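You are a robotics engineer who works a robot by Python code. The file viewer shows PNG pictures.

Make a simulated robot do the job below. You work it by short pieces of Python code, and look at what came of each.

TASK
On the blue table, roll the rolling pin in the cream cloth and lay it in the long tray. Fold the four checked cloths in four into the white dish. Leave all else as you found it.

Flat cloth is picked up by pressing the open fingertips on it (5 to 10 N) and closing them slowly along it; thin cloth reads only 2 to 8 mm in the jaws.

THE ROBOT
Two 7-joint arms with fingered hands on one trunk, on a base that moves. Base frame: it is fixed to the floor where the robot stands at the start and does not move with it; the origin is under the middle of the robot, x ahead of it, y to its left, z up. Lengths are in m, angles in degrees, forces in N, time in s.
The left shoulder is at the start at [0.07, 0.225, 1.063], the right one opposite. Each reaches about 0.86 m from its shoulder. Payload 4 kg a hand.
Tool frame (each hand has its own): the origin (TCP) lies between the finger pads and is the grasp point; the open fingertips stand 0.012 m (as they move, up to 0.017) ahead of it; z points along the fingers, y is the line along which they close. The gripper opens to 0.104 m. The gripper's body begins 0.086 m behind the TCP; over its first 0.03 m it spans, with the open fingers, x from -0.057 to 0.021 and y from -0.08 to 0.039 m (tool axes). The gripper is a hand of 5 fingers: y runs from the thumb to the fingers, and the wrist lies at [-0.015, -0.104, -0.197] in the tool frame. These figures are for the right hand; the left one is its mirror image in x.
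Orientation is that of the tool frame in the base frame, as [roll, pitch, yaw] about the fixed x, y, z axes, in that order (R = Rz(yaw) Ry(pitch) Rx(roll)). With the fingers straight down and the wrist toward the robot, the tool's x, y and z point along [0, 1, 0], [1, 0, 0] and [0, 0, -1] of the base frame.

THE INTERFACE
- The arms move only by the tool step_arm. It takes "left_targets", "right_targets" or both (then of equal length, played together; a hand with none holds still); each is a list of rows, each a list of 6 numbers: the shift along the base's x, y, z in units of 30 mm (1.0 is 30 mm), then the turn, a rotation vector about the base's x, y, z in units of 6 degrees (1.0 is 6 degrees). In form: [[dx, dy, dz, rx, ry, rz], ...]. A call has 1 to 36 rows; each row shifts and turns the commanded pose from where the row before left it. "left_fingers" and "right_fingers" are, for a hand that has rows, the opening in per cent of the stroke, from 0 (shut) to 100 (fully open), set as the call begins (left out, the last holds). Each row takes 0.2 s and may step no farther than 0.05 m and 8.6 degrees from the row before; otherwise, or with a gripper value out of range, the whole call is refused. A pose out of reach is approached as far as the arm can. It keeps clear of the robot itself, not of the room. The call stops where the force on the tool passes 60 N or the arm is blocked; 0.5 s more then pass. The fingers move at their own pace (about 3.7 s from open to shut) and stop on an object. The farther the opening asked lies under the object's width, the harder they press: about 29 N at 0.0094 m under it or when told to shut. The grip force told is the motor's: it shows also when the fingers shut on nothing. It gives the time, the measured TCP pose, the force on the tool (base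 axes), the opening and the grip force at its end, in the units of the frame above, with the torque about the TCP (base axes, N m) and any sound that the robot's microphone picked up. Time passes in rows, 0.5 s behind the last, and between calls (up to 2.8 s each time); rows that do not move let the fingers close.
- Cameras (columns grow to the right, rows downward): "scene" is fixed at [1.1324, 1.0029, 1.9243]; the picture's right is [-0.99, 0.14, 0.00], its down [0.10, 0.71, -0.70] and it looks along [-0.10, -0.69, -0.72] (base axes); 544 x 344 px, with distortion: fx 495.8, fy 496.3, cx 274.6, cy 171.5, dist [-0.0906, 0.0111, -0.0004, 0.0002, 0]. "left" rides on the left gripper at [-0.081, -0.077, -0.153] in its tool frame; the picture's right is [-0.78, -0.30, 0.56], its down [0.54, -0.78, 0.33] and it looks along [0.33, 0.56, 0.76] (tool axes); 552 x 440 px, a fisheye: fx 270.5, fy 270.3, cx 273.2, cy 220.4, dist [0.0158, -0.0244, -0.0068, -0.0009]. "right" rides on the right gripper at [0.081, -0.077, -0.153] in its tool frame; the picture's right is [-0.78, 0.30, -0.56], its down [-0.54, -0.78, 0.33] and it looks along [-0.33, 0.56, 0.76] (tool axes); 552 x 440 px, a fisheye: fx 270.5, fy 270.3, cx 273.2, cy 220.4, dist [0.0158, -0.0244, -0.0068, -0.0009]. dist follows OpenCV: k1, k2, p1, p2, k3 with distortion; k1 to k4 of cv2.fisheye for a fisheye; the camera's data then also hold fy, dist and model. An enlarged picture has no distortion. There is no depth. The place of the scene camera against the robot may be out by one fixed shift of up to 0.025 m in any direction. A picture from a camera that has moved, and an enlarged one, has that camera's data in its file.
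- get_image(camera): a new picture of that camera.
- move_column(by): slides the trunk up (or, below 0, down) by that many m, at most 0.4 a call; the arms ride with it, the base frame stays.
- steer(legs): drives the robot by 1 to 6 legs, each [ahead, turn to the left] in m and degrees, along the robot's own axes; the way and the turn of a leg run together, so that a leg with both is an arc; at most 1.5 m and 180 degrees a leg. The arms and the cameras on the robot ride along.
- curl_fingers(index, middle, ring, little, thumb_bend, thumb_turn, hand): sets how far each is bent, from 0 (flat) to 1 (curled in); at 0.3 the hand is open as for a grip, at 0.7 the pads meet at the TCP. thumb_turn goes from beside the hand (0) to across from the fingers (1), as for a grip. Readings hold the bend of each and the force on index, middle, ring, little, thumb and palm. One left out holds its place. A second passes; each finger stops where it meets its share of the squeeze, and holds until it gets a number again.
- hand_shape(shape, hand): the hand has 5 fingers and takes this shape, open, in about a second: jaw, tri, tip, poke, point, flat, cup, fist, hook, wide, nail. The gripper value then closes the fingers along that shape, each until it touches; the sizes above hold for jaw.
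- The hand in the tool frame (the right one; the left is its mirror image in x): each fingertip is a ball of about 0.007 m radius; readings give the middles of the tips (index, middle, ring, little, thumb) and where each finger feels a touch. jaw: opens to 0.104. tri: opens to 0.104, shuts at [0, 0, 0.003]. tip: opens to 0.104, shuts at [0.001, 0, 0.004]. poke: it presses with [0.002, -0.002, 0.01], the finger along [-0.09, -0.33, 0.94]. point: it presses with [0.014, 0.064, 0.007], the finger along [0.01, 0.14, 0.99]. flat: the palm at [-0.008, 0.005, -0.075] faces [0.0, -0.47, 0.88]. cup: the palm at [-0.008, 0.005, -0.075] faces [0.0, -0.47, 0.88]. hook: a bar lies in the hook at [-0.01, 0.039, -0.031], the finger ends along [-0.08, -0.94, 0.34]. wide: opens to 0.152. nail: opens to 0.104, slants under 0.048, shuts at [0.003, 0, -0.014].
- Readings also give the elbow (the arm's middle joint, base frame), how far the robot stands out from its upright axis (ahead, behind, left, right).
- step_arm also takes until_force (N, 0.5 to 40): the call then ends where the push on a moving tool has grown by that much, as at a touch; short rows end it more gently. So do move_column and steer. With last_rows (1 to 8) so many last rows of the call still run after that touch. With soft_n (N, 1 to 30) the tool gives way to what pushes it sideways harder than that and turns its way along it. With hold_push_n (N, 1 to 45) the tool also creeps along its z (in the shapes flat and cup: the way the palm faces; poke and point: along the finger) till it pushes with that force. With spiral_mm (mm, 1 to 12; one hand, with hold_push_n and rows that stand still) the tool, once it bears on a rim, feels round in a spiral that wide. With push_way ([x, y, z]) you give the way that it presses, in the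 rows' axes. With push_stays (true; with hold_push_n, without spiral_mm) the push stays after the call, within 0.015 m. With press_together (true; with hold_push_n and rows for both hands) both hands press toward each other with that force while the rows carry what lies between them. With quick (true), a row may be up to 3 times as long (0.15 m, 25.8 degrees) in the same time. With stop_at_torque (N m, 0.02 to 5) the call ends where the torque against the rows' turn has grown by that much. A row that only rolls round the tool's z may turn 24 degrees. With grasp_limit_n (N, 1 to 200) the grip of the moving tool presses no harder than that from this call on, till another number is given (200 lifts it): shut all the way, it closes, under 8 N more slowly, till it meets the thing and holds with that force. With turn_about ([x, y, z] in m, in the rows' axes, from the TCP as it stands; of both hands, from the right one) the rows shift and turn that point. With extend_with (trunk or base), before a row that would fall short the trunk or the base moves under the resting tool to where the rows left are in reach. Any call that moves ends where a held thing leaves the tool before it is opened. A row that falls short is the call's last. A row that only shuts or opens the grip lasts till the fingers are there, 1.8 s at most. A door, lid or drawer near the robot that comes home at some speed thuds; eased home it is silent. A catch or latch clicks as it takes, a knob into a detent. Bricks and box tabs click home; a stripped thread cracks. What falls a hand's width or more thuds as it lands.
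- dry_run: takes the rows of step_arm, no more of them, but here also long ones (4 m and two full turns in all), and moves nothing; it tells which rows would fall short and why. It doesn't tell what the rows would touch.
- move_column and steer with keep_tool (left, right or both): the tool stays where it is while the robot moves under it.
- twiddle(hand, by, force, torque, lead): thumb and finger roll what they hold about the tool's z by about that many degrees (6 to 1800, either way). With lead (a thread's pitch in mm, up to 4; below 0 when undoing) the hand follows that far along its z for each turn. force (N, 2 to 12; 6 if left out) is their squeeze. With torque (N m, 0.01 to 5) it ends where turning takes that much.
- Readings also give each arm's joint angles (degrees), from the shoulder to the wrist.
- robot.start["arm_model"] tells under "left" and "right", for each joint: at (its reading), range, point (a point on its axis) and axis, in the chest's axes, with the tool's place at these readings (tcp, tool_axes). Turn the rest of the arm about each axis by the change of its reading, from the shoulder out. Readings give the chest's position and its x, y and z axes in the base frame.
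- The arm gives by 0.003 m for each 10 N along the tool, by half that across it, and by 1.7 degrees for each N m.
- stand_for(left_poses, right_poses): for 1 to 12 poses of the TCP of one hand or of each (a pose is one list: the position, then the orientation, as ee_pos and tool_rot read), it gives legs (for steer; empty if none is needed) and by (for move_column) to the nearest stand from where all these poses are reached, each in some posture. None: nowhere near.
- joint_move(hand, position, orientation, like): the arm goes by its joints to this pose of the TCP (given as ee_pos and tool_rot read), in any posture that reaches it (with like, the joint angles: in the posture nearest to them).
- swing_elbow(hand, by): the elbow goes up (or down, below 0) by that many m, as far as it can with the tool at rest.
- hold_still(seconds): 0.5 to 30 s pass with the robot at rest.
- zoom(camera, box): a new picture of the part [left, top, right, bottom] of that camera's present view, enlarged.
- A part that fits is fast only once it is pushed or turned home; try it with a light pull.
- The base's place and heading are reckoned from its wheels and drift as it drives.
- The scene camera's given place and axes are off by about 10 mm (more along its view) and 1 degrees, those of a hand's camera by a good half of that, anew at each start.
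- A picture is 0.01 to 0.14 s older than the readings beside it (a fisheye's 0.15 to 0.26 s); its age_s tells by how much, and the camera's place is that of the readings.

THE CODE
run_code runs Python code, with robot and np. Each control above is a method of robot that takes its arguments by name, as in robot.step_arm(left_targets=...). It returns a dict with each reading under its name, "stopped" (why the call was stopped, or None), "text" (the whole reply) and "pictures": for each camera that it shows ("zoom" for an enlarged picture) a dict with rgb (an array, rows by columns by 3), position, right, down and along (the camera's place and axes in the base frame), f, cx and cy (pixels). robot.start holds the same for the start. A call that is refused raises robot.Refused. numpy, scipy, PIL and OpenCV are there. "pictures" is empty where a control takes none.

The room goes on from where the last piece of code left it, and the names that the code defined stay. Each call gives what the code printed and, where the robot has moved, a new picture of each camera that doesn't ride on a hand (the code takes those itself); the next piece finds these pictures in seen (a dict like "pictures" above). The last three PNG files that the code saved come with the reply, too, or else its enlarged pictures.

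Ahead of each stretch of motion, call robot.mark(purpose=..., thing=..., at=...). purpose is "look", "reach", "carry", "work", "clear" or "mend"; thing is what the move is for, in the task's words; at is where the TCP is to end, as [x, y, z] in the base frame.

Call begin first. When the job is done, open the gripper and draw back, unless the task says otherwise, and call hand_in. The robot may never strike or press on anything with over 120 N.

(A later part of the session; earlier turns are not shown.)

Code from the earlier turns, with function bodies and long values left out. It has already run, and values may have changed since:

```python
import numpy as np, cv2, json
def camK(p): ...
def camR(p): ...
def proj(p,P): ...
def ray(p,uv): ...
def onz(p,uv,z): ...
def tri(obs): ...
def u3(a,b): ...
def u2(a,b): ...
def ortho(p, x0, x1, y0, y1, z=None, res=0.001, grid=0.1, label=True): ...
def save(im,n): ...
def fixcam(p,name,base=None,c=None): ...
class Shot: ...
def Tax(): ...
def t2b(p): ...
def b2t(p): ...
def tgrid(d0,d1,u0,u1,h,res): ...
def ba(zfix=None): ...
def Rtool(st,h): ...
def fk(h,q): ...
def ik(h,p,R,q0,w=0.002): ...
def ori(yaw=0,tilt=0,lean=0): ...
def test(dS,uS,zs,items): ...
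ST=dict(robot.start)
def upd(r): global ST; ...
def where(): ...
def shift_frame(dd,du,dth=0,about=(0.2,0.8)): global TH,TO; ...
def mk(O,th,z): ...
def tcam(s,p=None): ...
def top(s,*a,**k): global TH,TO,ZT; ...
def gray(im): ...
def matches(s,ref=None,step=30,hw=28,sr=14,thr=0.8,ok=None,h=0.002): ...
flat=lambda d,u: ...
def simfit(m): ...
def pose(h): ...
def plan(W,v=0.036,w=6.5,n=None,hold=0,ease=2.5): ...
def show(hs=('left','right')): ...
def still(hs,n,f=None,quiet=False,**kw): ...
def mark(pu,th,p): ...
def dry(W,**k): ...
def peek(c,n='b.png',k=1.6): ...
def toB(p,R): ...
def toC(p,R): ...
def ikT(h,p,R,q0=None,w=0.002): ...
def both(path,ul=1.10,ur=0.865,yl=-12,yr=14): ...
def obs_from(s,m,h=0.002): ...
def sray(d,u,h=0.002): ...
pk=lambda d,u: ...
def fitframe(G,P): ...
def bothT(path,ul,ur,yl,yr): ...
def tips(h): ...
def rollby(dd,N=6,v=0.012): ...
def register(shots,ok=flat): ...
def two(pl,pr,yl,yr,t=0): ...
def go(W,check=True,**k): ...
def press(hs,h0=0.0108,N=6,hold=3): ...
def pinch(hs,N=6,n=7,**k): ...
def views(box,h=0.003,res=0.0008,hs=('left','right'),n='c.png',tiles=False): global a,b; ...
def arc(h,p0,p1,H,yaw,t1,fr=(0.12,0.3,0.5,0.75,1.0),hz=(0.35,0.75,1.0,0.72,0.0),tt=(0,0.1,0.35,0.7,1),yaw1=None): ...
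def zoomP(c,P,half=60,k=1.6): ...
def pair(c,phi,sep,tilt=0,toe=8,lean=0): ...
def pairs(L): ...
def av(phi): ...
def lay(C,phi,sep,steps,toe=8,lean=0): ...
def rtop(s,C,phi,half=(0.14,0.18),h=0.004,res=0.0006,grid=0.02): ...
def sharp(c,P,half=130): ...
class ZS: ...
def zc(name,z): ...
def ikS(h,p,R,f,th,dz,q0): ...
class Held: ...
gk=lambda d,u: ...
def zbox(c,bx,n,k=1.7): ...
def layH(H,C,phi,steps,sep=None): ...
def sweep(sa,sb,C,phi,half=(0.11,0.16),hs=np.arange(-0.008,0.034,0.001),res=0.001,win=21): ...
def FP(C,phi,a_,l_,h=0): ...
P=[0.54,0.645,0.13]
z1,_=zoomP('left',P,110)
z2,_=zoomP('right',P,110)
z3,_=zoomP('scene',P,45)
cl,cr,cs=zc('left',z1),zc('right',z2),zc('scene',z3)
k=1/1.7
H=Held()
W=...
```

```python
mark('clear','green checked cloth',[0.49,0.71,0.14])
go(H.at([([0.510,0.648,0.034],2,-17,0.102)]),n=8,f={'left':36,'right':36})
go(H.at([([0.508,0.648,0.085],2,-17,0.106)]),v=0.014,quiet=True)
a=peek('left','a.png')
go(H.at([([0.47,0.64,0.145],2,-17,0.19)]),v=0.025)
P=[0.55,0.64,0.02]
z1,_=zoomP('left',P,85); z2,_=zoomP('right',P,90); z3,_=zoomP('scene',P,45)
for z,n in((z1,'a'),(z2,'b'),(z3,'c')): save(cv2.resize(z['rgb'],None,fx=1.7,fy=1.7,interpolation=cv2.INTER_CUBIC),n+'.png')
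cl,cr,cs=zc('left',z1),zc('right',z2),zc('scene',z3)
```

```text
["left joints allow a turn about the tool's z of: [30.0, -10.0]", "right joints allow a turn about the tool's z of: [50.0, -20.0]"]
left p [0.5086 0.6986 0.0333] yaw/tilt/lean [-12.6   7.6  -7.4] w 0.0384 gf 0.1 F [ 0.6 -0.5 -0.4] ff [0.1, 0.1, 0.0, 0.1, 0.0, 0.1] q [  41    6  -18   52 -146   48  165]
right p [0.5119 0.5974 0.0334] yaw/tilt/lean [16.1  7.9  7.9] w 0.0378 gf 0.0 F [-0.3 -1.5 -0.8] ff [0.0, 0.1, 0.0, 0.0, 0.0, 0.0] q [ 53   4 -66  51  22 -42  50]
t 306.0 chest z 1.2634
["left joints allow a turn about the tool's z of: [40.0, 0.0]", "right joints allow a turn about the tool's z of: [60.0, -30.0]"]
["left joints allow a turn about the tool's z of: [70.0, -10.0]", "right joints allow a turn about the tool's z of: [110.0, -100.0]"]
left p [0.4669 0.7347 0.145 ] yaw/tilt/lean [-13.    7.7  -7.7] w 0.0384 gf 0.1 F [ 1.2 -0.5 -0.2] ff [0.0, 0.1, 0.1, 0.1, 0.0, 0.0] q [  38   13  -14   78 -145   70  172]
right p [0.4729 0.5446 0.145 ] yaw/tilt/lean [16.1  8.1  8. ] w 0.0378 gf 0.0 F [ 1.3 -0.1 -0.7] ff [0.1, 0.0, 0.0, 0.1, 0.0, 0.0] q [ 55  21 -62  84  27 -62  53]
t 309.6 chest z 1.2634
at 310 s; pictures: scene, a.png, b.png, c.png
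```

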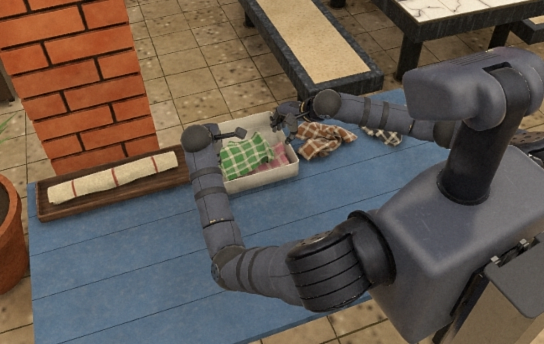

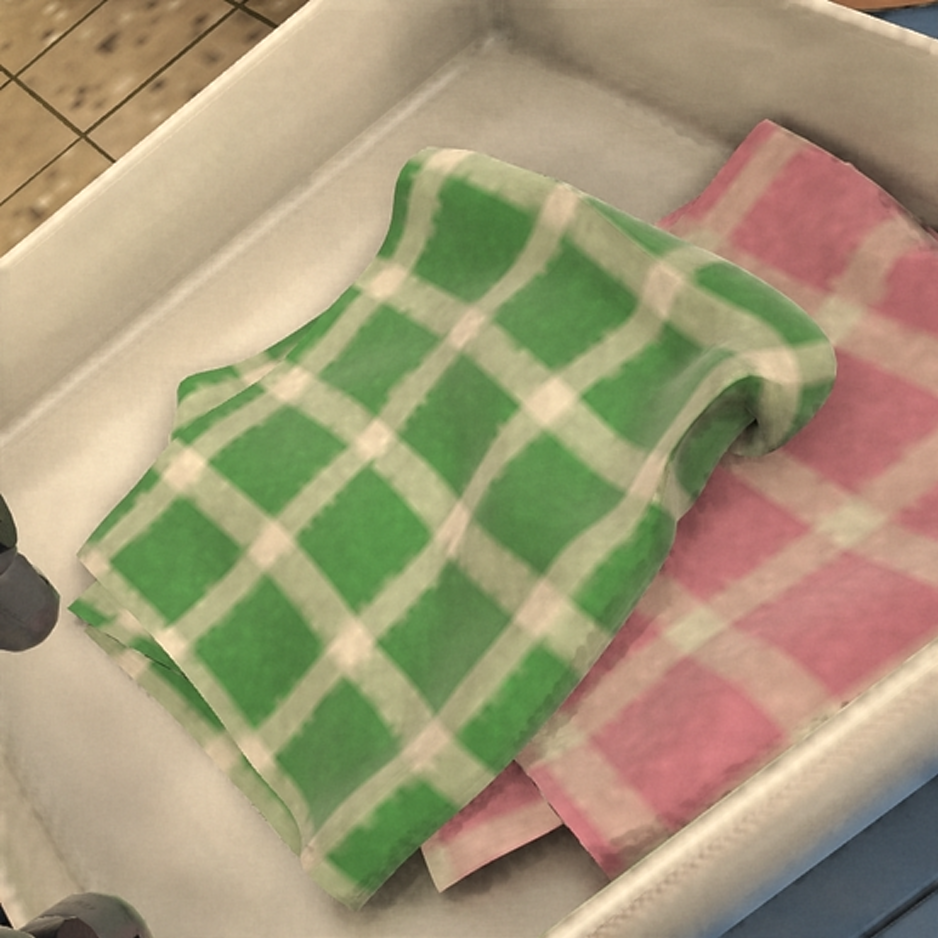

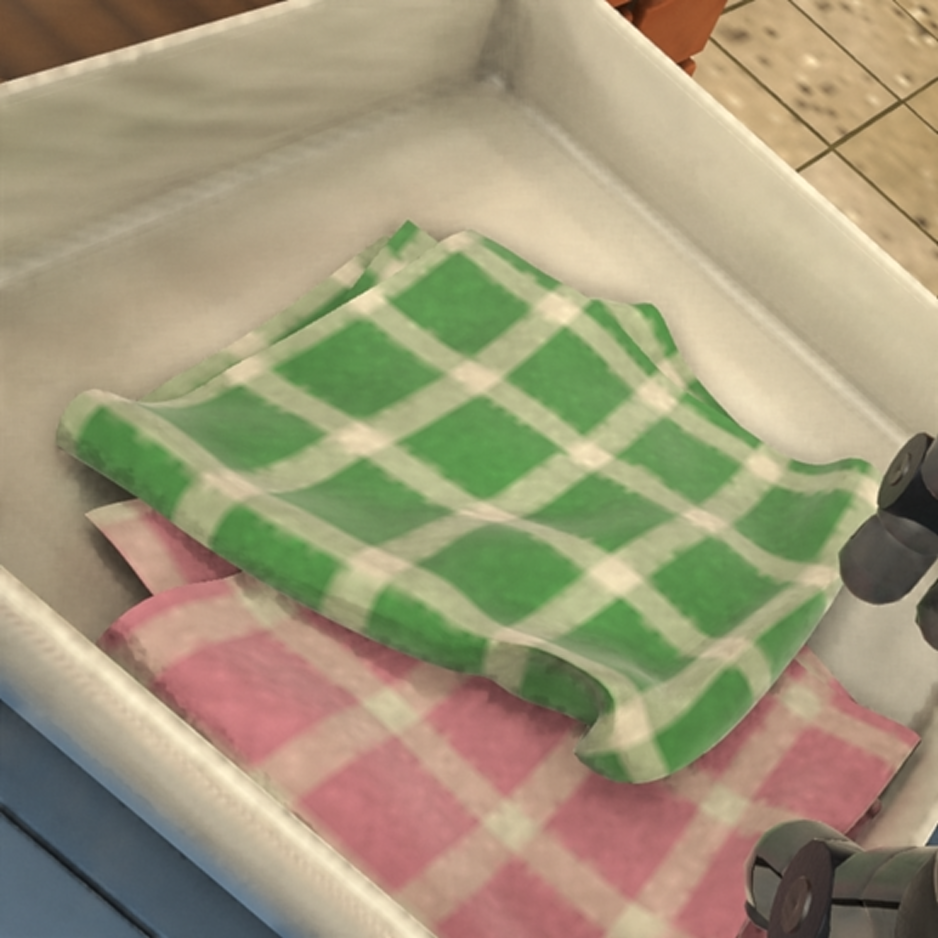

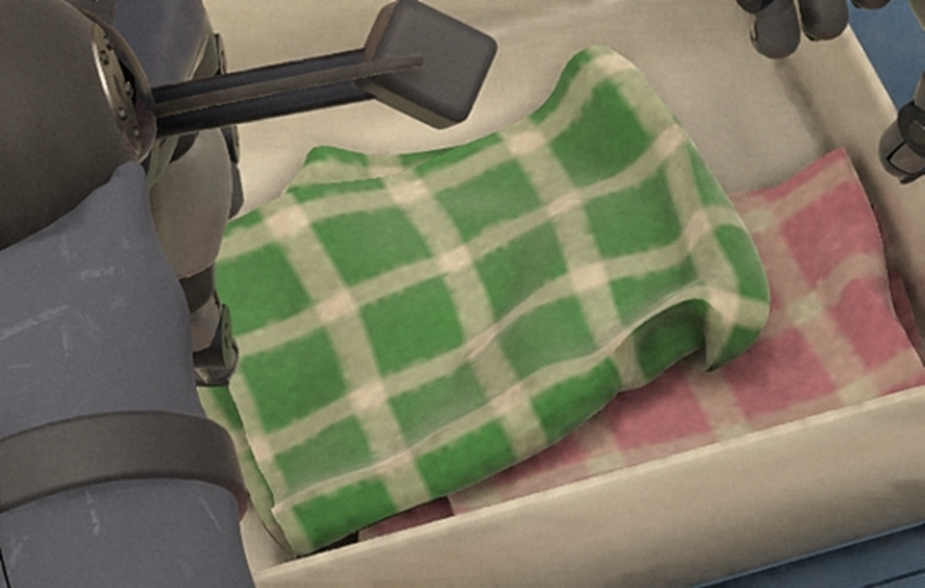

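```python
k=1/1.7
for n,pl,pr in [('A top corner',(78,552),(470,232)),('low corner',(68,607),(409,220)),('crease tip',(180,380),(655,305)),('fold2 left end',(350,905),(62,425)),('fold1 far',(425,150),(868,465)),('x',(183,467),(557,307)),('x',(172,641),(367,305)),('x',(267,547),(475,376)),('x',(350,645),(357,438)),('x',(372,440),(590,457)),('x',(457,525),(487,513)),('x',(290,385),(657,397)),('x',(550,400),(617,578)),('x',(432,742),(220,487))]:
    print(n,tri([(cl,np.array(pl)*k),(cr,np.array(pr)*k)]))
Cd=np.array([0.555,0.644,0]); sa,sb=sharp('left',Cd,120),sharp('right',Cd,130)
save(np.hstack([rtop(x,Cd,0,half=(0.13,0.14),h=0.012,res=0.0005) for x in(sa,sb)]),'c.png')
```

```text
A top corner (array([0.6152, 0.7204, 0.0041]), [0.0006, 0.0006])
low corner (array([0.6007, 0.7324, 0.0052]), [0.0001, 0.0001])
crease tip (array([0.6365, 0.6634, 0.0129]), [0.0, 0.0])
fold2 left end (array([0.476 , 0.7173, 0.0178]), [0.0011, 0.0011])
fold1 far (array([0.6182, 0.5754, 0.0412]), [0.0003, 0.0003])
x (array([0.6074, 0.6804, 0.0135]), [0.0003, 0.0003])
x (array([0.5661, 0.7139, 0.0068]), [0.0007, 0.0007])
x (array([0.5699, 0.6776, 0.0093]), [0.0, 0.0])
x (array([0.5271, 0.6791, 0.0142]), [0.0004, 0.0004])
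x (array([0.5739, 0.6375, 0.0117]), [0.0002, 0.0002])
x (array([0.5319, 0.6408, 0.0199]), [0.0, 0.0])
x (array([0.6126, 0.6405, 0.0066]), [0.0001, 0.0001])
x (array([0.5402, 0.6043, 0.0248]), [0.0001, 0.0001])
x (array([0.4868, 0.6811, 0.0287]), [0.001, 0.001])
at 310 s; pictures: c.png
```

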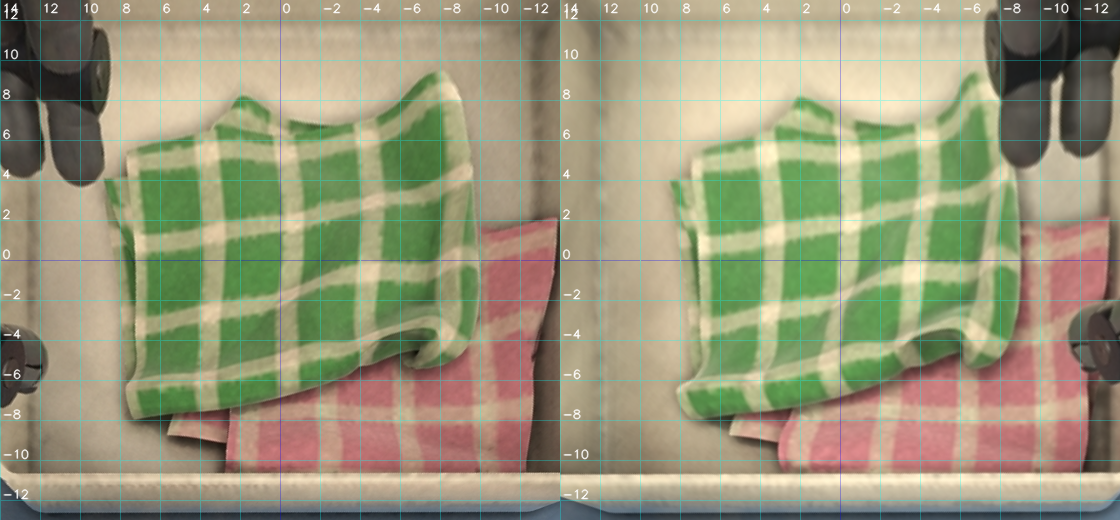

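```python
show(); print(where())
for dz in(0,-0.1,-0.16,-0.22):
    for t in(4,10):
        print(dz,t,ikT('left',np.array([0.597,0.705,0.018-dz]),ori(0,t),[55,15,-55,40,45,-45,10]))
s=Shot('scene',False); save(cv2.resize(s.base['rgb'],None,fx=2,fy=2,interpolation=cv2.INTER_CUBIC),'a.png')
```

```text
left p [0.4669 0.7347 0.145 ] yaw/tilt/lean [-13.    7.7  -7.7] w 0.0384 gf 0.1 F [ 1.2 -0.5 -0.2] ff [0.0, 0.1, 0.1, 0.1, 0.0, 0.0] q [  38   13  -14   78 -145   70  172]
right p [0.4729 0.5446 0.145 ] yaw/tilt/lean [16.1  8.1  8. ] w 0.0378 gf 0.0 F [ 1.3 -0.1 -0.7] ff [0.1, 0.0, 0.0, 0.1, 0.0, 0.0] q [ 55  21 -62  84  27 -62  53]
t 309.6 chest z 1.2634
(np.float64(-0.1793532404924072), np.float64(0.47841820722029743), np.float64(8.696245765583214))
0 4 (array([ 65.,  -4., -56.,   7.,  46., -24.,   7.]), np.float64(0.0236), np.float64(3.9), array([0.16, 0.71, 0.33]))
0 10 (array([ 63.,  -4., -56.,   7.,  45., -19.,   8.]), np.float64(0.0158), np.float64(2.2), array([0.16, 0.71, 0.32]))
-0.1 4 (array([ 74.,  -4., -62.,   8.,  56., -37.,   5.]), np.float64(0.0006), np.float64(0.1), array([0.18, 0.72, 0.38]))
-0.1 10 (array([ 68.,   7., -67.,  31.,  45., -37.,  23.]), np.float64(0.0), np.float64(0.0), array([0.16, 0.78, 0.35]))
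-0.16 4 (array([ 76.,   5., -68.,  28.,  54., -48.,  17.]), np.float64(0.0), np.float64(0.0), array([0.17, 0.77, 0.39]))
-0.16 10 (array([ 72.,  11., -67.,  41.,  45., -45.,  26.]), np.float64(0.0), np.float64(0.0), array([0.16, 0.8 , 0.37]))
-0.22 4 (array([ 81.,   8., -69.,  34.,  56., -54.,  19.]), np.float64(0.0), np.float64(0.0), array([0.18, 0.78, 0.42]))
-0.22 10 (array([ 77.,  13., -68.,  45.,  48., -51.,  27.]), np.float64(0.0), np.float64(0.0), array([0.16, 0.81, 0.4 ]))
at 310 s; pictures: a.png
```

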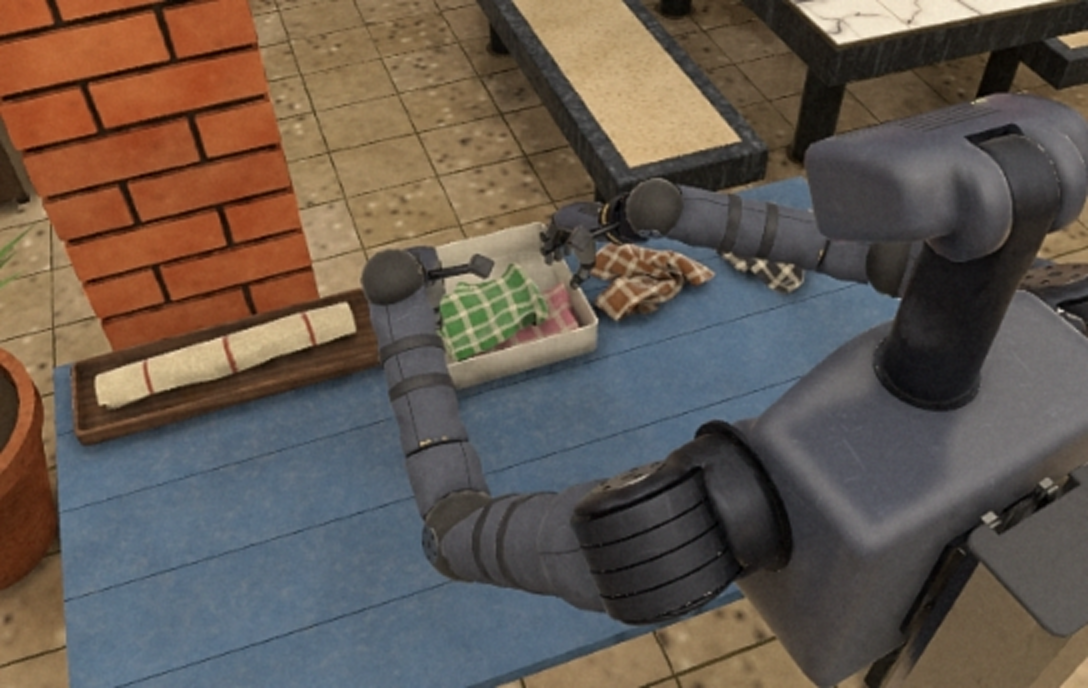

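```python
import inspect
show()
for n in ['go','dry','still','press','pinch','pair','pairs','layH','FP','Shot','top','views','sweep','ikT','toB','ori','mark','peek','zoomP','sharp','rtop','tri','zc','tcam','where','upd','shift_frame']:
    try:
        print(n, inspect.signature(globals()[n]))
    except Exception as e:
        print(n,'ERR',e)
s=Shot('scene')
im=top(s,-0.02,0.72,-0.02,0.82)
save(im,'a.png')
```

```text
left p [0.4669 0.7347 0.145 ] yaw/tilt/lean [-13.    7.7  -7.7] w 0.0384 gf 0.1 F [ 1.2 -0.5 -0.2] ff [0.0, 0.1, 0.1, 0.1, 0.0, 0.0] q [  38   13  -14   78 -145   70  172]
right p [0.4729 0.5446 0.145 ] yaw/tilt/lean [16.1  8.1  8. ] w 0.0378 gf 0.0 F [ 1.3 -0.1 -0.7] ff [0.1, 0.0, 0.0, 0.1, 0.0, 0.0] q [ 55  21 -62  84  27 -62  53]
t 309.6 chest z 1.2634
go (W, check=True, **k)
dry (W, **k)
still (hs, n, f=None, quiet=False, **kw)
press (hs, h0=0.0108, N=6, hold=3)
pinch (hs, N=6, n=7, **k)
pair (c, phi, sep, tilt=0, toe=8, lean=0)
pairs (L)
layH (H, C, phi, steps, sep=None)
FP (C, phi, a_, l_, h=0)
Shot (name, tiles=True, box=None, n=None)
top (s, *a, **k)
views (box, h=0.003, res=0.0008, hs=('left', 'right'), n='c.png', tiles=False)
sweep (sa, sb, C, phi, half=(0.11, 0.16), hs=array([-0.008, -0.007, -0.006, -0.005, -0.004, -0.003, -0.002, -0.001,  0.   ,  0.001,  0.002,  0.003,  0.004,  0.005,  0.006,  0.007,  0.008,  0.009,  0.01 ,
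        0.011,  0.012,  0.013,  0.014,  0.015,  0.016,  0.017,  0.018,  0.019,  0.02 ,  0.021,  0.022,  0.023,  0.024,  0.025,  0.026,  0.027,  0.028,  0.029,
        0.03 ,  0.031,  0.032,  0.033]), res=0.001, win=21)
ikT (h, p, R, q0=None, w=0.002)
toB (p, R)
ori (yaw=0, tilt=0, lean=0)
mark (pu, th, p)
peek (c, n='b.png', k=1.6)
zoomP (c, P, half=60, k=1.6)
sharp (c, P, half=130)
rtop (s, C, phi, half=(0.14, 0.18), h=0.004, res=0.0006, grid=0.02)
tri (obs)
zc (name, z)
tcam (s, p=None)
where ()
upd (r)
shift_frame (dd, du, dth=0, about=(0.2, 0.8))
at 310 s; pictures: a.png
```

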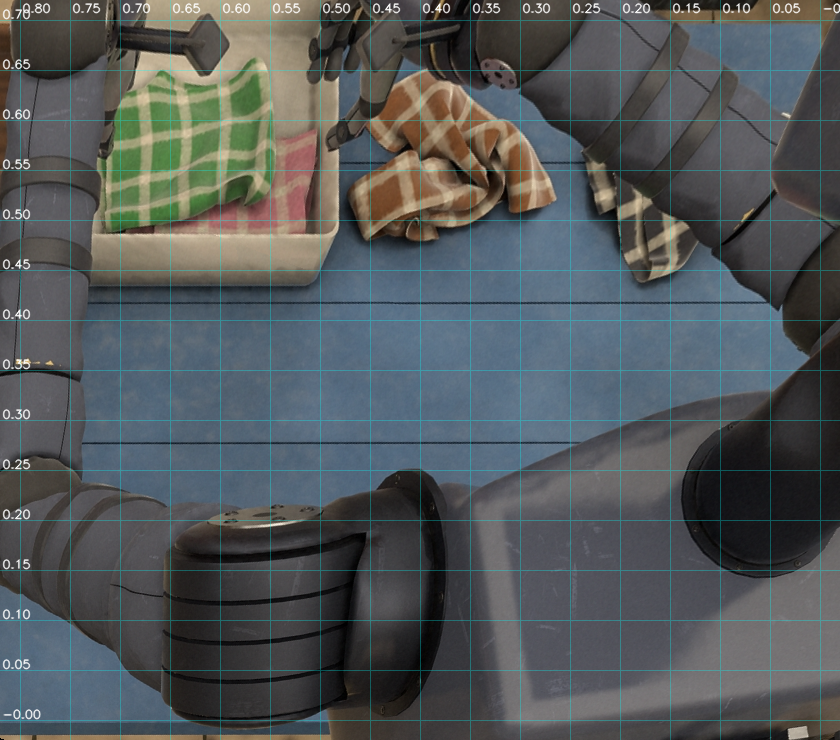

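```python
peek('left','a.png'); peek('right','b.png'); peek('scene','c.png')
```

```text
at 310 s; pictures: a.png, b.png, c.png
```

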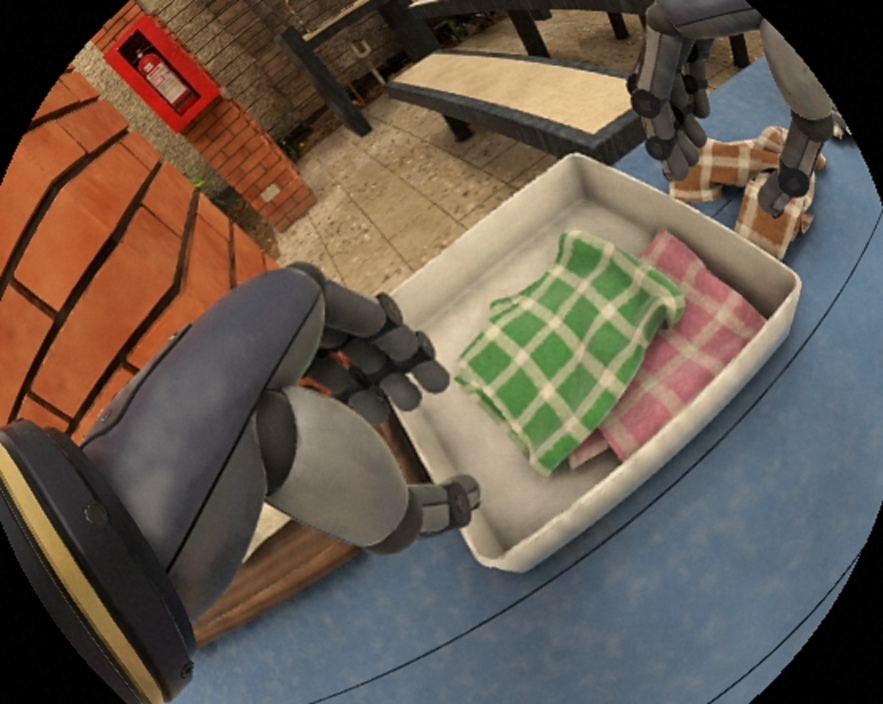

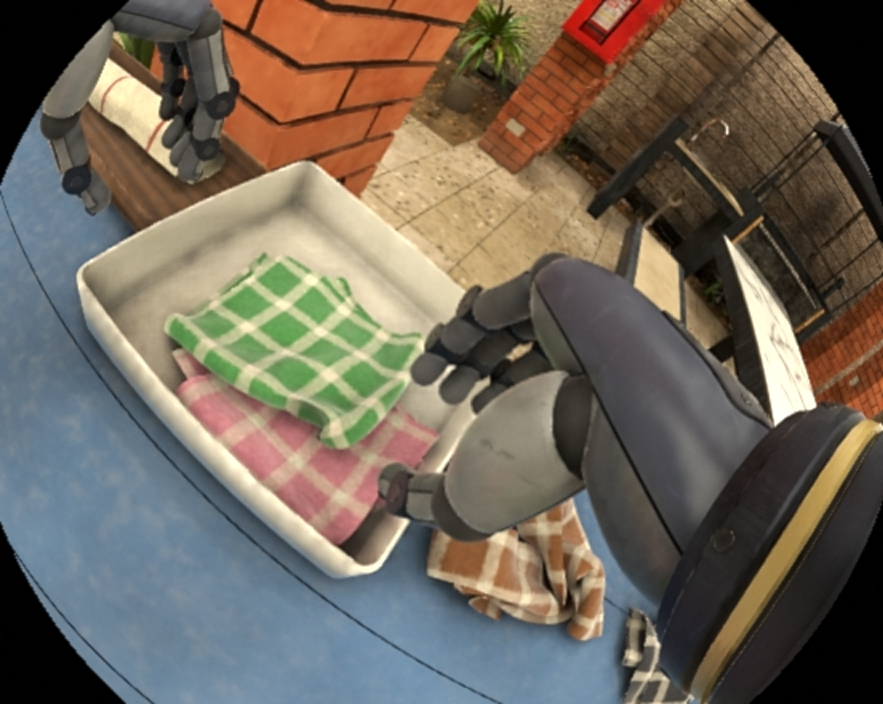

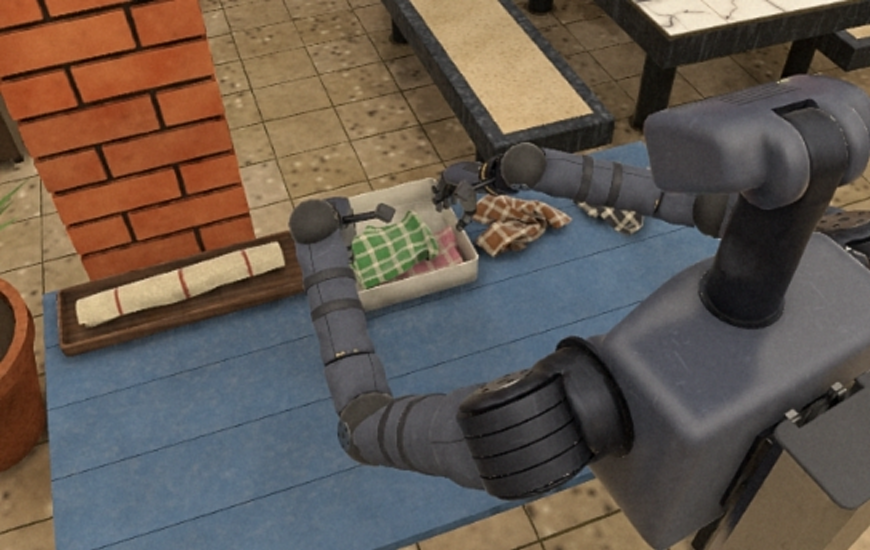

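```python
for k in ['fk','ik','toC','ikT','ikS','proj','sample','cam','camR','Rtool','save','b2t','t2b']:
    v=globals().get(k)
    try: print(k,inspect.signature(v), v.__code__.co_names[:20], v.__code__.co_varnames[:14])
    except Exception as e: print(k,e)
print(fk('left',np.array(ST['left_joint angles'])))
print(ikT('left',(0.55,0.70,0.15),ori(0,10,0),q0=np.array([55,15,-55,45,45,-45,15.])))
print(where())
```

```text
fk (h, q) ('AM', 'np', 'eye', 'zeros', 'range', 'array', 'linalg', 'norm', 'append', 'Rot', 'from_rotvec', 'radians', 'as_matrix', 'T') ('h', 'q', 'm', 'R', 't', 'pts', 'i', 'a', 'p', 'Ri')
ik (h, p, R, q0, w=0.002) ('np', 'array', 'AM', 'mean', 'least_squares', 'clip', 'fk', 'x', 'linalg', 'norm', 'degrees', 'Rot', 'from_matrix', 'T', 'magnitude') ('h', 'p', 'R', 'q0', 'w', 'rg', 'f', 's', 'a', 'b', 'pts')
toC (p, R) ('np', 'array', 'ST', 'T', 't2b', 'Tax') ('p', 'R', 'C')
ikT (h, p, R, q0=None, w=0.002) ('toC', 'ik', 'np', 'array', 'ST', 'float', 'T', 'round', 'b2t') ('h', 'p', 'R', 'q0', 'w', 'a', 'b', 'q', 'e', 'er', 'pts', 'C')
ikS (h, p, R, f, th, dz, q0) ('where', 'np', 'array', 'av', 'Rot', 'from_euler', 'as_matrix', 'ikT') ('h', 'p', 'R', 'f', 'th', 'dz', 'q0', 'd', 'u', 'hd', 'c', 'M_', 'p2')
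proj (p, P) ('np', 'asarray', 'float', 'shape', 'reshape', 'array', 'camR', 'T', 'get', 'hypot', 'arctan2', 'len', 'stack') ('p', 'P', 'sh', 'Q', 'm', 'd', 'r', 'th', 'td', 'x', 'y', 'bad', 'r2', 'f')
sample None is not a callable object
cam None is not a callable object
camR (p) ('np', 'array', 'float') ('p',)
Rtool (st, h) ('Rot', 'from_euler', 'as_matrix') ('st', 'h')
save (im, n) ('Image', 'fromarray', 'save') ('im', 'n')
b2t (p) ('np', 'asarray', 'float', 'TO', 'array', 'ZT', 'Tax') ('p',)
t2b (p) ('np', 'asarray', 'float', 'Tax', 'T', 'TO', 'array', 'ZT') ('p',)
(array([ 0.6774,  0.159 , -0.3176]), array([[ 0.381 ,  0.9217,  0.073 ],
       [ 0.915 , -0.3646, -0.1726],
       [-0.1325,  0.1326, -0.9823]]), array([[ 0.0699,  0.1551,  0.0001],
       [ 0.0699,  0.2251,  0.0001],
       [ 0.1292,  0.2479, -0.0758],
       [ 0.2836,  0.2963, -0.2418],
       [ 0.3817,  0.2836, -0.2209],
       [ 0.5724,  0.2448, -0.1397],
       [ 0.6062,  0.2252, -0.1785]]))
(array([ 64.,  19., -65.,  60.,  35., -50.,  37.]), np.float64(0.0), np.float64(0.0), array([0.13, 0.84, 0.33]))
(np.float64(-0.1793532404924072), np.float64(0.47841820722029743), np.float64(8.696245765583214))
at 310 s; pictures: none, as the robot has not moved
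```

```python
def c2t(P):
    C=np.array(ST['chest axes']); return b2t(np.array(ST['chest position'])+np.asarray(P)@C)
def simpath(h,q0,q1,n=11):
    for t in np.linspace(0,1,n):
        q=q0*(1-t)+q1*t
        p,R,pts=fk(h,q)
        sx=-1 if h=='left' else 1
        camp=p+R@np.array([0.081*sx,-0.077,-0.153])
        print(round(t,1),'tcp',c2t(p).round(2),'cam',c2t(camp).round(2),'elbow',c2t(pts[3]).round(2))
q0=np.array(ST['left_joint angles'])
for tgt,tl in [((0.56,0.69,0.24),10),((0.50,0.68,0.25),5)]:
    r=ikT('left',tgt,ori(0,tl,0),q0=np.array([55,15,-55,45,45,-45,15.]));print(r)
    simpath('left',q0,r[0])
```

```text
(array([ 75.,  19., -69.,  62.,  43., -57.,  37.]), np.float64(0.0), np.float64(0.0), array([0.15, 0.85, 0.39]))
0.0 tcp [0.47 0.74 0.14] cam [0.36 0.7  0.3 ] elbow [0.06 0.81 0.22]
0.1 tcp [0.5  0.67 0.2 ] cam [0.35 0.68 0.32] elbow [0.07 0.82 0.23]
0.2 tcp [0.52 0.62 0.27] cam [0.35 0.66 0.34] elbow [0.08 0.82 0.25]
0.3 tcp [0.53 0.59 0.34] cam [0.36 0.64 0.36] elbow [0.1  0.82 0.27]
0.4 tcp [0.55 0.58 0.39] cam [0.37 0.63 0.38] elbow [0.11 0.83 0.28]
0.5 tcp [0.58 0.6  0.42] cam [0.39 0.62 0.4 ] elbow [0.12 0.83 0.3 ]
0.6 tcp [0.6  0.62 0.42] cam [0.41 0.61 0.42] elbow [0.13 0.83 0.32]
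0.7 tcp [0.62 0.64 0.39] cam [0.44 0.6  0.42] elbow [0.13 0.84 0.33]
0.8 tcp [0.63 0.67 0.34] cam [0.46 0.6  0.41] elbow [0.14 0.84 0.35]
0.9 tcp [0.61 0.68 0.29] cam [0.47 0.61 0.39] elbow [0.14 0.84 0.37]
1.0 tcp [0.56 0.69 0.24] cam [0.46 0.61 0.38] elbow [0.15 0.84 0.39]
(array([ 78.,  26., -75.,  78.,  49., -65.,  46.]), np.float64(0.0), np.float64(0.0), array([0.13, 0.88, 0.41]))
0.0 tcp [0.47 0.74 0.14] cam [0.36 0.7  0.3 ] elbow [0.06 0.81 0.22]
0.1 tcp [0.5  0.66 0.22] cam [0.35 0.68 0.33] elbow [0.07 0.82 0.24]
0.2 tcp [0.51 0.61 0.3 ] cam [0.34 0.66 0.36] elbow [0.08 0.83 0.25]
0.3 tcp [0.52 0.58 0.37] cam [0.34 0.64 0.39] elbow [0.1  0.83 0.27]
0.4 tcp [0.53 0.57 0.43] cam [0.35 0.62 0.41] elbow [0.11 0.84 0.29]
0.5 tcp [0.55 0.58 0.46] cam [0.36 0.61 0.44] elbow [0.11 0.85 0.31]
0.6 tcp [0.57 0.6  0.46] cam [0.38 0.6  0.45] elbow [0.12 0.85 0.33]
0.7 tcp [0.59 0.62 0.43] cam [0.4  0.6  0.46] elbow [0.13 0.86 0.35]
0.8 tcp [0.59 0.64 0.37] cam [0.42 0.59 0.45] elbow [0.13 0.87 0.37]
0.9 tcp [0.56 0.66 0.31] cam [0.42 0.59 0.42] elbow [0.13 0.87 0.38]
1.0 tcp [0.5  0.67 0.25] cam [0.41 0.6  0.4 ] elbow [0.13 0.88 0.4 ]
at 310 s; pictures: none, as the robot has not moved
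```

```python
mark('clear','green checked cloth',(0.34,0.36,0.32))
go({'right':[((0.44,0.50,0.22),ori(16,8,6)),((0.34,0.36,0.32),ori(25,8,0))]},v=0.045)
tgt=(0.575,0.695,0.25); R=ori(5,8,0)
r=ikT('left',tgt,R,q0=np.array([55,15,-55,45,45,-45,15.]));print(r)
mark('mend','green checked cloth',tgt)
p,o=toB(tgt,R)
x=upd(robot.joint_move(hand='left',position=p,orientation=o,like=[float(a) for a in r[0]]))
show()
```

```text
["right joints allow a turn about the tool's z of: [120.0, -220.0]"]
right p [0.3403 0.3601 0.3199] yaw/tilt/lean [25.2  7.9 -0.1] w 0.0378 gf 0.0 F [ 0.6 -0.8 -0.9] ff [0.0, 0.0, 0.1, 0.1, 0.0, 0.1] q [ 59  58 -46 130  56 -82  44]
t 311.8 chest z 1.2636
(array([ 78.,  15., -71.,  54.,  45., -59.,  39.]), np.float64(0.0), np.float64(0.0), array([0.16, 0.82, 0.4 ]))
left p [0.5753 0.6953 0.2501] yaw/tilt/lean [ 5.2  7.9 -0.1] w 0.0384 gf 0.0 F [ 2.6 -1.   1.7] ff [0.0, 0.1, 0.0, 0.0, 0.0, 0.1] q [ 78  15 -70  54  45 -59  38]
right p [0.3406 0.3602 0.3199] yaw/tilt/lean [25.2  7.9 -0.1] w 0.0378 gf 0.1 F [-0.3 -1.1 -0.3] ff [0.0, 0.0, 0.1, 0.1, 0.0, 0.1] q [ 60  57 -46 130  56 -82  44]
t 316.6 chest z 1.2629
at 317 s; pictures: scene
```

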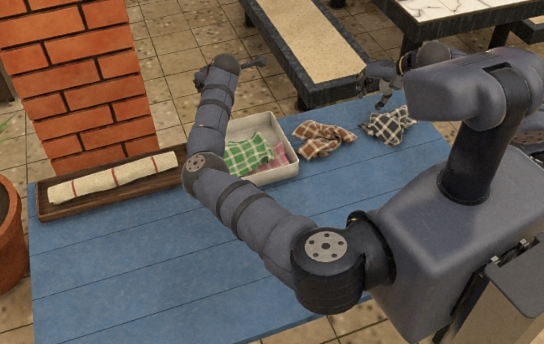

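```python
z=robot.zoom(camera='scene',box=[300,130,544,344])
Z=z['pictures']['zoom']; c=zc('scene',Z)
im=Z['rgb'].copy(); k=1.8; im=cv2.resize(im,None,fx=k,fy=k,interpolation=cv2.INTER_CUBIC)
def dl(im,c,P,col,k):
    uv=proj(c,np.array(P))*k
    for a,b in zip(uv[:-1],uv[1:]): cv2.line(im,tuple(int(x) for x in a),tuple(int(x) for x in b),col,1)
for x,col in [(0.10,(255,0,0)),(0.14,(0,255,0)),(0.179,(255,255,0))]:
    dl(im,c,[c2t([x,0.13,zz]) for zz in (0,-0.2,-0.4)],col,k)
    for zz in (0,-0.1,-0.2,-0.3,-0.4): dl(im,c,[c2t([x,0.13,zz]),c2t([-0.1,0.13,zz])],col,k)
save(im,'a.png')
print(b2t(ST['left_elbow']),b2t(ST['right_elbow']),ST['stands out'])
```

```text
[0.1601 0.8235 0.402 ] [0.1328 0.0231 0.378 ] [0.84, 0.27, 0.37, 0.57]
at 317 s; pictures: a.png
```

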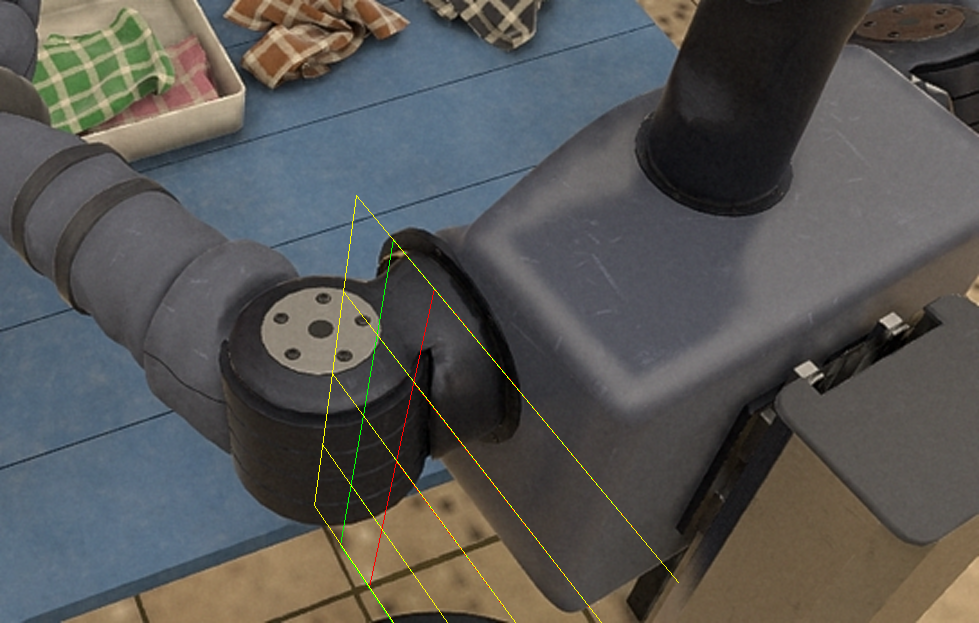

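```python
mark('reach','green checked cloth',(0.575,0.695,0.09))
x=upd(robot.move_column(by=-0.16)); show()
z,s=zoomP('left',(0.60,0.71,0.008),half=70)
sL=Shot('left'); sR=Shot('right'); sS=Shot('scene')
save(np.hstack([top(q,0.44,0.69,0.52,0.79,h=0.008,res=0.0004,grid=0.02) for q in (sL,sS)]),'c.png')
```

```text
left p [0.5749 0.6952 0.0906] yaw/tilt/lean [ 5.2  8.  -0.1] w 0.0384 gf 0.1 F [ 0.4 -0.8  0. ] ff [0.0, 0.0, 0.0, 0.1, 0.1, 0.0] q [ 78  15 -70  54  45 -59  38]
right p [0.3397 0.3605 0.1604] yaw/tilt/lean [25.1  7.9 -0.1] w 0.0378 gf 0.0 F [ 1.4 -0.7 -0.5] ff [0.0, 0.0, 0.1, 0.1, 0.1, 0.1] q [ 60  58 -47 130  56 -82  45]
t 319.2 chest z 1.1026
at 319 s; pictures: scene, c.png
```

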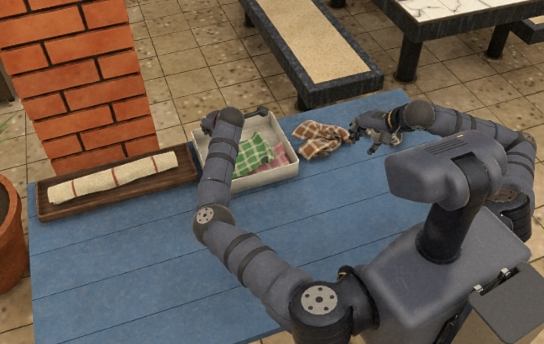

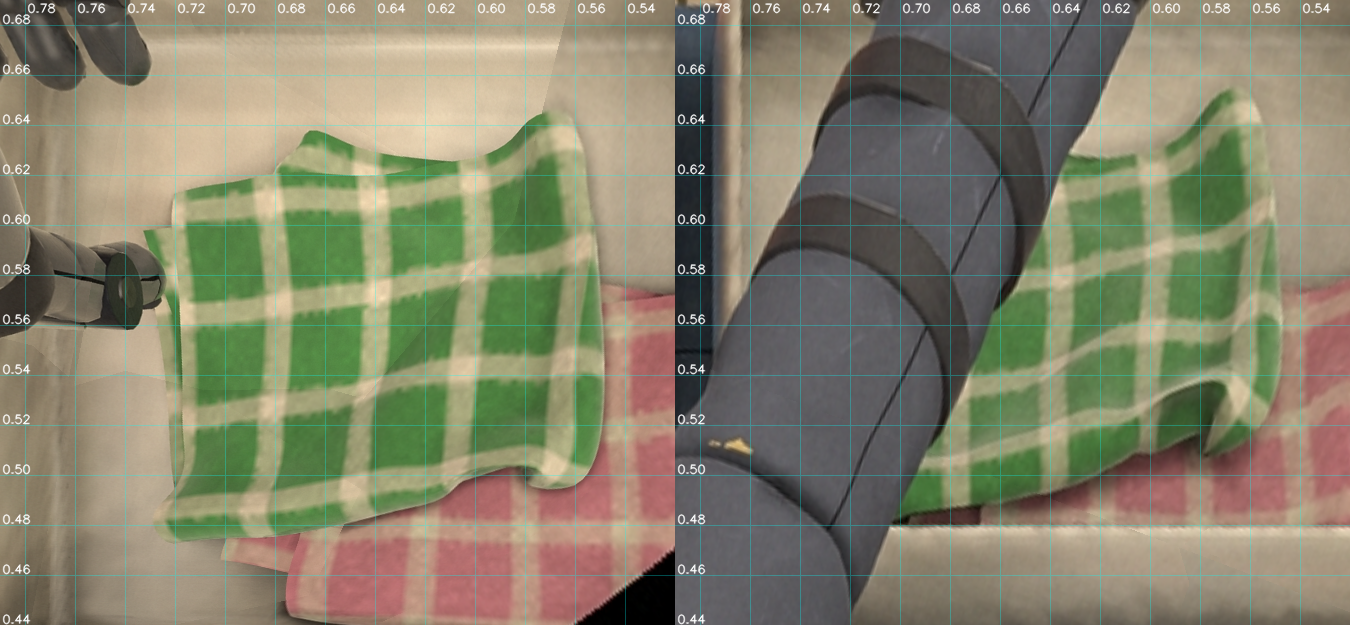

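```python
for tl in (2,4,6,8):
    print(tl,ikT('left',(0.603,0.706,0.018),ori(3,tl,0)))
    print(dry({'left':[((0.603,0.706,0.018),ori(3,tl,0))]}))
```

```text
2 (array([ 80.,  -4., -63.,   9.,  55., -45.,   9.]), np.float64(0.0004), np.float64(0.1), array([0.18, 0.72, 0.25]))
every row is in reach
{'stopped': None, 'text': 'every row is in reach\nleft fingertips at the last pose, as now bent (base frame): [[1.082, -0.108, 0.815], [1.099, -0.104, 0.815], [1.115, -0.1, 0.819], [1.129, -0.098, 0.831], [1.076, -0.055, 0.814]]', 'every row is in reach': '', 'left fingertips at the last pose, as now bent (base frame)': [[1.082, -0.108, 0.815], [1.099, -0.104, 0.815], [1.115, -0.1, 0.819], [1.129, -0.098, 0.831], [1.076, -0.055, 0.814]], 'pictures': {}}
4 (array([ 77.,   2., -68.,  22.,  54., -46.,  18.]), np.float64(0.0), np.float64(0.0), array([0.18, 0.75, 0.24]))
every row is in reach
{'stopped': None, 'text': 'every row is in reach\nleft fingertips at the last pose, as now bent (base frame): [[1.082, -0.108, 0.816], [1.099, -0.104, 0.816], [1.115, -0.1, 0.82], [1.129, -0.098, 0.832], [1.076, -0.055, 0.814]]', 'every row is in reach': '', 'left fingertips at the last pose, as now bent (base frame)': [[1.082, -0.108, 0.816], [1.099, -0.104, 0.816], [1.115, -0.1, 0.82], [1.129, -0.098, 0.832], [1.076, -0.055, 0.814]], 'pictures': {}}
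6 (array([ 76.,   5., -68.,  29.,  50., -46.,  23.]), np.float64(0.0), np.float64(0.0), array([0.17, 0.77, 0.23]))
every row is in reach
{'stopped': None, 'text': 'every row is in reach\nleft fingertips at the last pose, as now bent (base frame): [[1.082, -0.108, 0.817], [1.099, -0.104, 0.817], [1.115, -0.1, 0.821], [1.129, -0.097, 0.833], [1.076, -0.055, 0.813]]', 'every row is in reach': '', 'left fingertips at the last pose, as now bent (base frame)': [[1.082, -0.108, 0.817], [1.099, -0.104, 0.817], [1.115, -0.1, 0.821], [1.129, -0.097, 0.833], [1.076, -0.055, 0.813]], 'pictures': {}}
8 (array([ 74.,   7., -68.,  33.,  47., -46.,  26.]), np.float64(0.0), np.float64(0.0), array([0.17, 0.78, 0.22]))
every row is in reach
{'stopped': None, 'text': 'every row is in reach\nleft fingertips at the last pose, as now bent (base frame): [[1.082, -0.108, 0.818], [1.099, -0.104, 0.818], [1.115, -0.1, 0.822], [1.129, -0.097, 0.834], [1.076, -0.055, 0.812]]', 'every row is in reach': '', 'left fingertips at the last pose, as now bent (base frame)': [[1.082, -0.108, 0.818], [1.099, -0.104, 0.818], [1.115, -0.1, 0.822], [1.129, -0.097, 0.834], [1.076, -0.055, 0.812]], 'pictures': {}}
at 319 s; pictures: scene
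```

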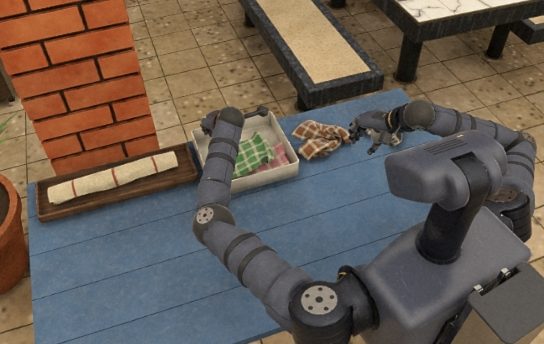

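```python
mark('reach','green checked cloth',(0.602,0.707,0.02))
go({'left':[((0.598,0.705,0.05),ori(3,5,0)),((0.602,0.707,0.026),ori(3,4,0))]},f={'left':24},v=0.02)
print(tips('left').round(3))
z,s=zoomP('left',(0.60,0.71,0.012),half=55)
```

```text
["left joints allow a turn about the tool's z of: [10.0, -20.0]"]
left p [0.6017 0.7071 0.0247] yaw/tilt/lean [ 2.9  4.2 -0. ] w 0.0256 gf 0.0 F [ 0.  -0.4  1.9] ff [0.1, 0.0, 0.0, 0.1, 0.1, 0.0] q [ 77   4 -67  26  52 -48  20]
t 320.8 chest z 1.1026
[[0.621 0.702 0.022]
 [0.62  0.718 0.023]
 [0.62  0.736 0.027]
 [0.622 0.75  0.038]
 [0.582 0.706 0.021]]
at 321 s; pictures: scene, 678_zoom.png
```

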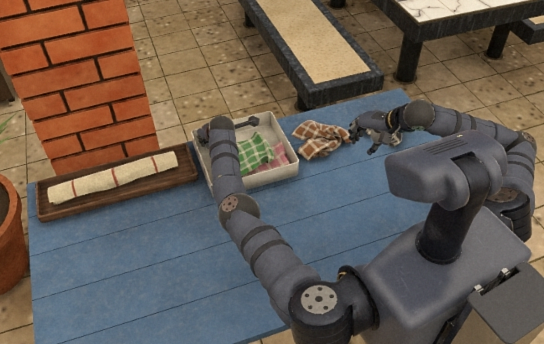

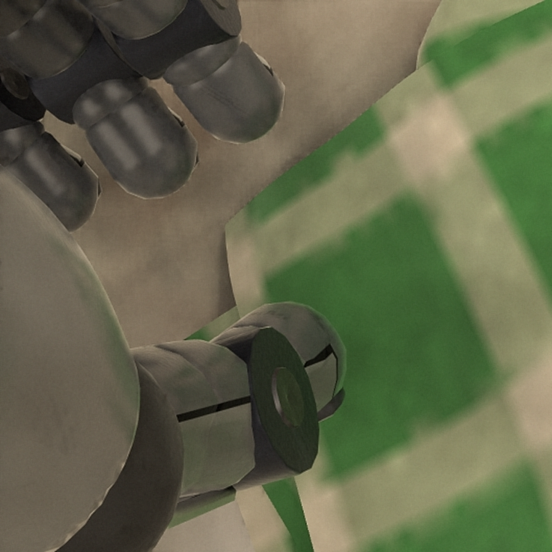

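```python
mark('reach','green checked cloth',(0.602,0.707,0.018))
press(['left'],h0=0.0195,N=6)
pinch(['left'],N=6,n=7)
mark('mend','green checked cloth',(0.592,0.703,0.07))
go({'left':[((0.600,0.706,0.04),ori(3,5,0)),((0.592,0.703,0.07),ori(3,7,0))]},v=0.012)
z,s=zoomP('left',(0.59,0.70,0.04),half=100)
peek('right','b.png')
```

```text
["left joints allow a turn about the tool's z of: [10.0, -20.0]"]
left p [0.6019 0.7067 0.02  ] yaw/tilt/lean [2.9 4.2 0.1] w 0.0249 gf 0.0 F [0.2 0.1 5.6] ff [0.0, 0.0, 0.0, 0.0, 0.1, 0.0] q [ 77   3 -67  25  52 -47  19]
t 322.3 chest z 1.1026
["left joints allow a turn about the tool's z of: [10.0, -20.0]"]
left p [0.6025 0.7064 0.0181] yaw/tilt/lean [2.9 4.4 0.1] w 0.0 gf 28.8 F [ 1.1 -0.9  5.6] ff [0.0, 0.0, 0.0, 0.0, 0.1, 0.0] q [ 77   3 -67  24  52 -47  19]
t 325.5 chest z 1.1026
left [[-0.0063, 0.0047, 0.005], [0.0113, -0.001, 0.0032], [0.0275, -0.0003, 0.0002], [0.0014, 0.001, 0.0018]]
["left joints allow a turn about the tool's z of: [30.0, -40.0]"]
left p [0.5921 0.7036 0.0659] yaw/tilt/lean [3.1 6.3 0. ] w 0.0 gf 3.2 F [ 0.3 -0.3 -0.8] ff [0.0, 0.0, 0.0, 0.0, 0.0, 0.1] q [ 77  10 -67  42  48 -54  28]
t 327.4 chest z 1.1026
at 327 s; pictures: scene, b.png
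```

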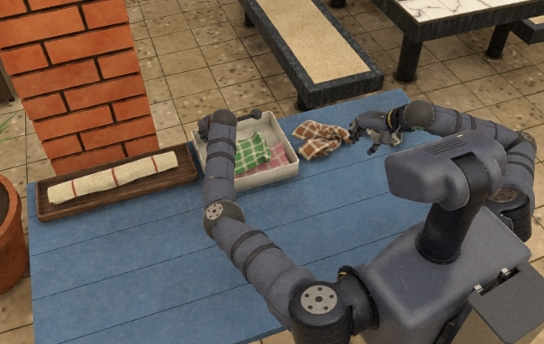

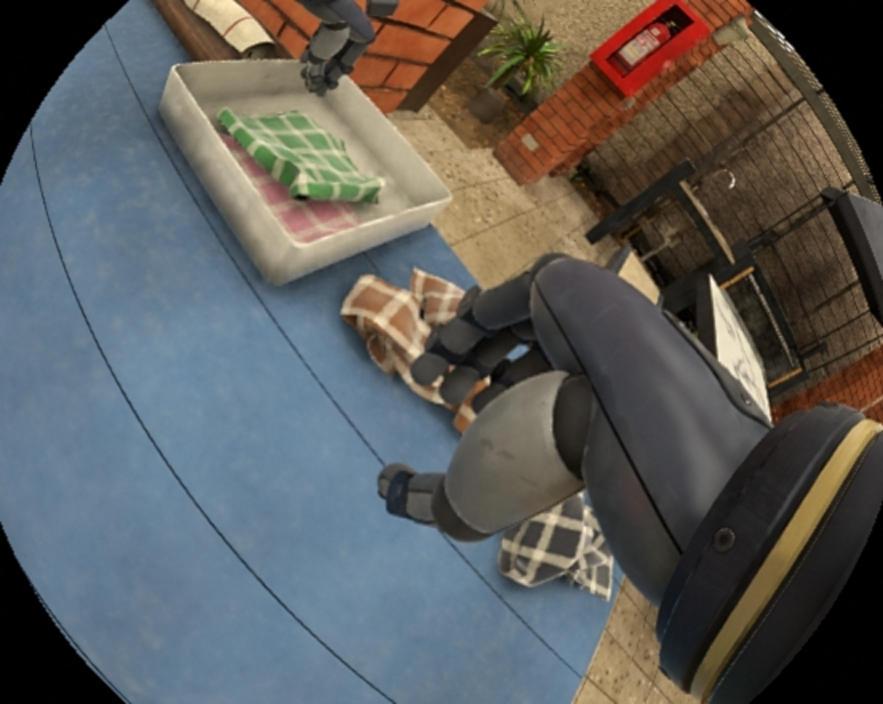

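```python
sL=Shot('left')
save(top(sL,0.44,0.69,0.52,0.79,h=0.008,res=0.0003,grid=0.02),'c.png')
```

```text
at 327 s; pictures: c.png
```

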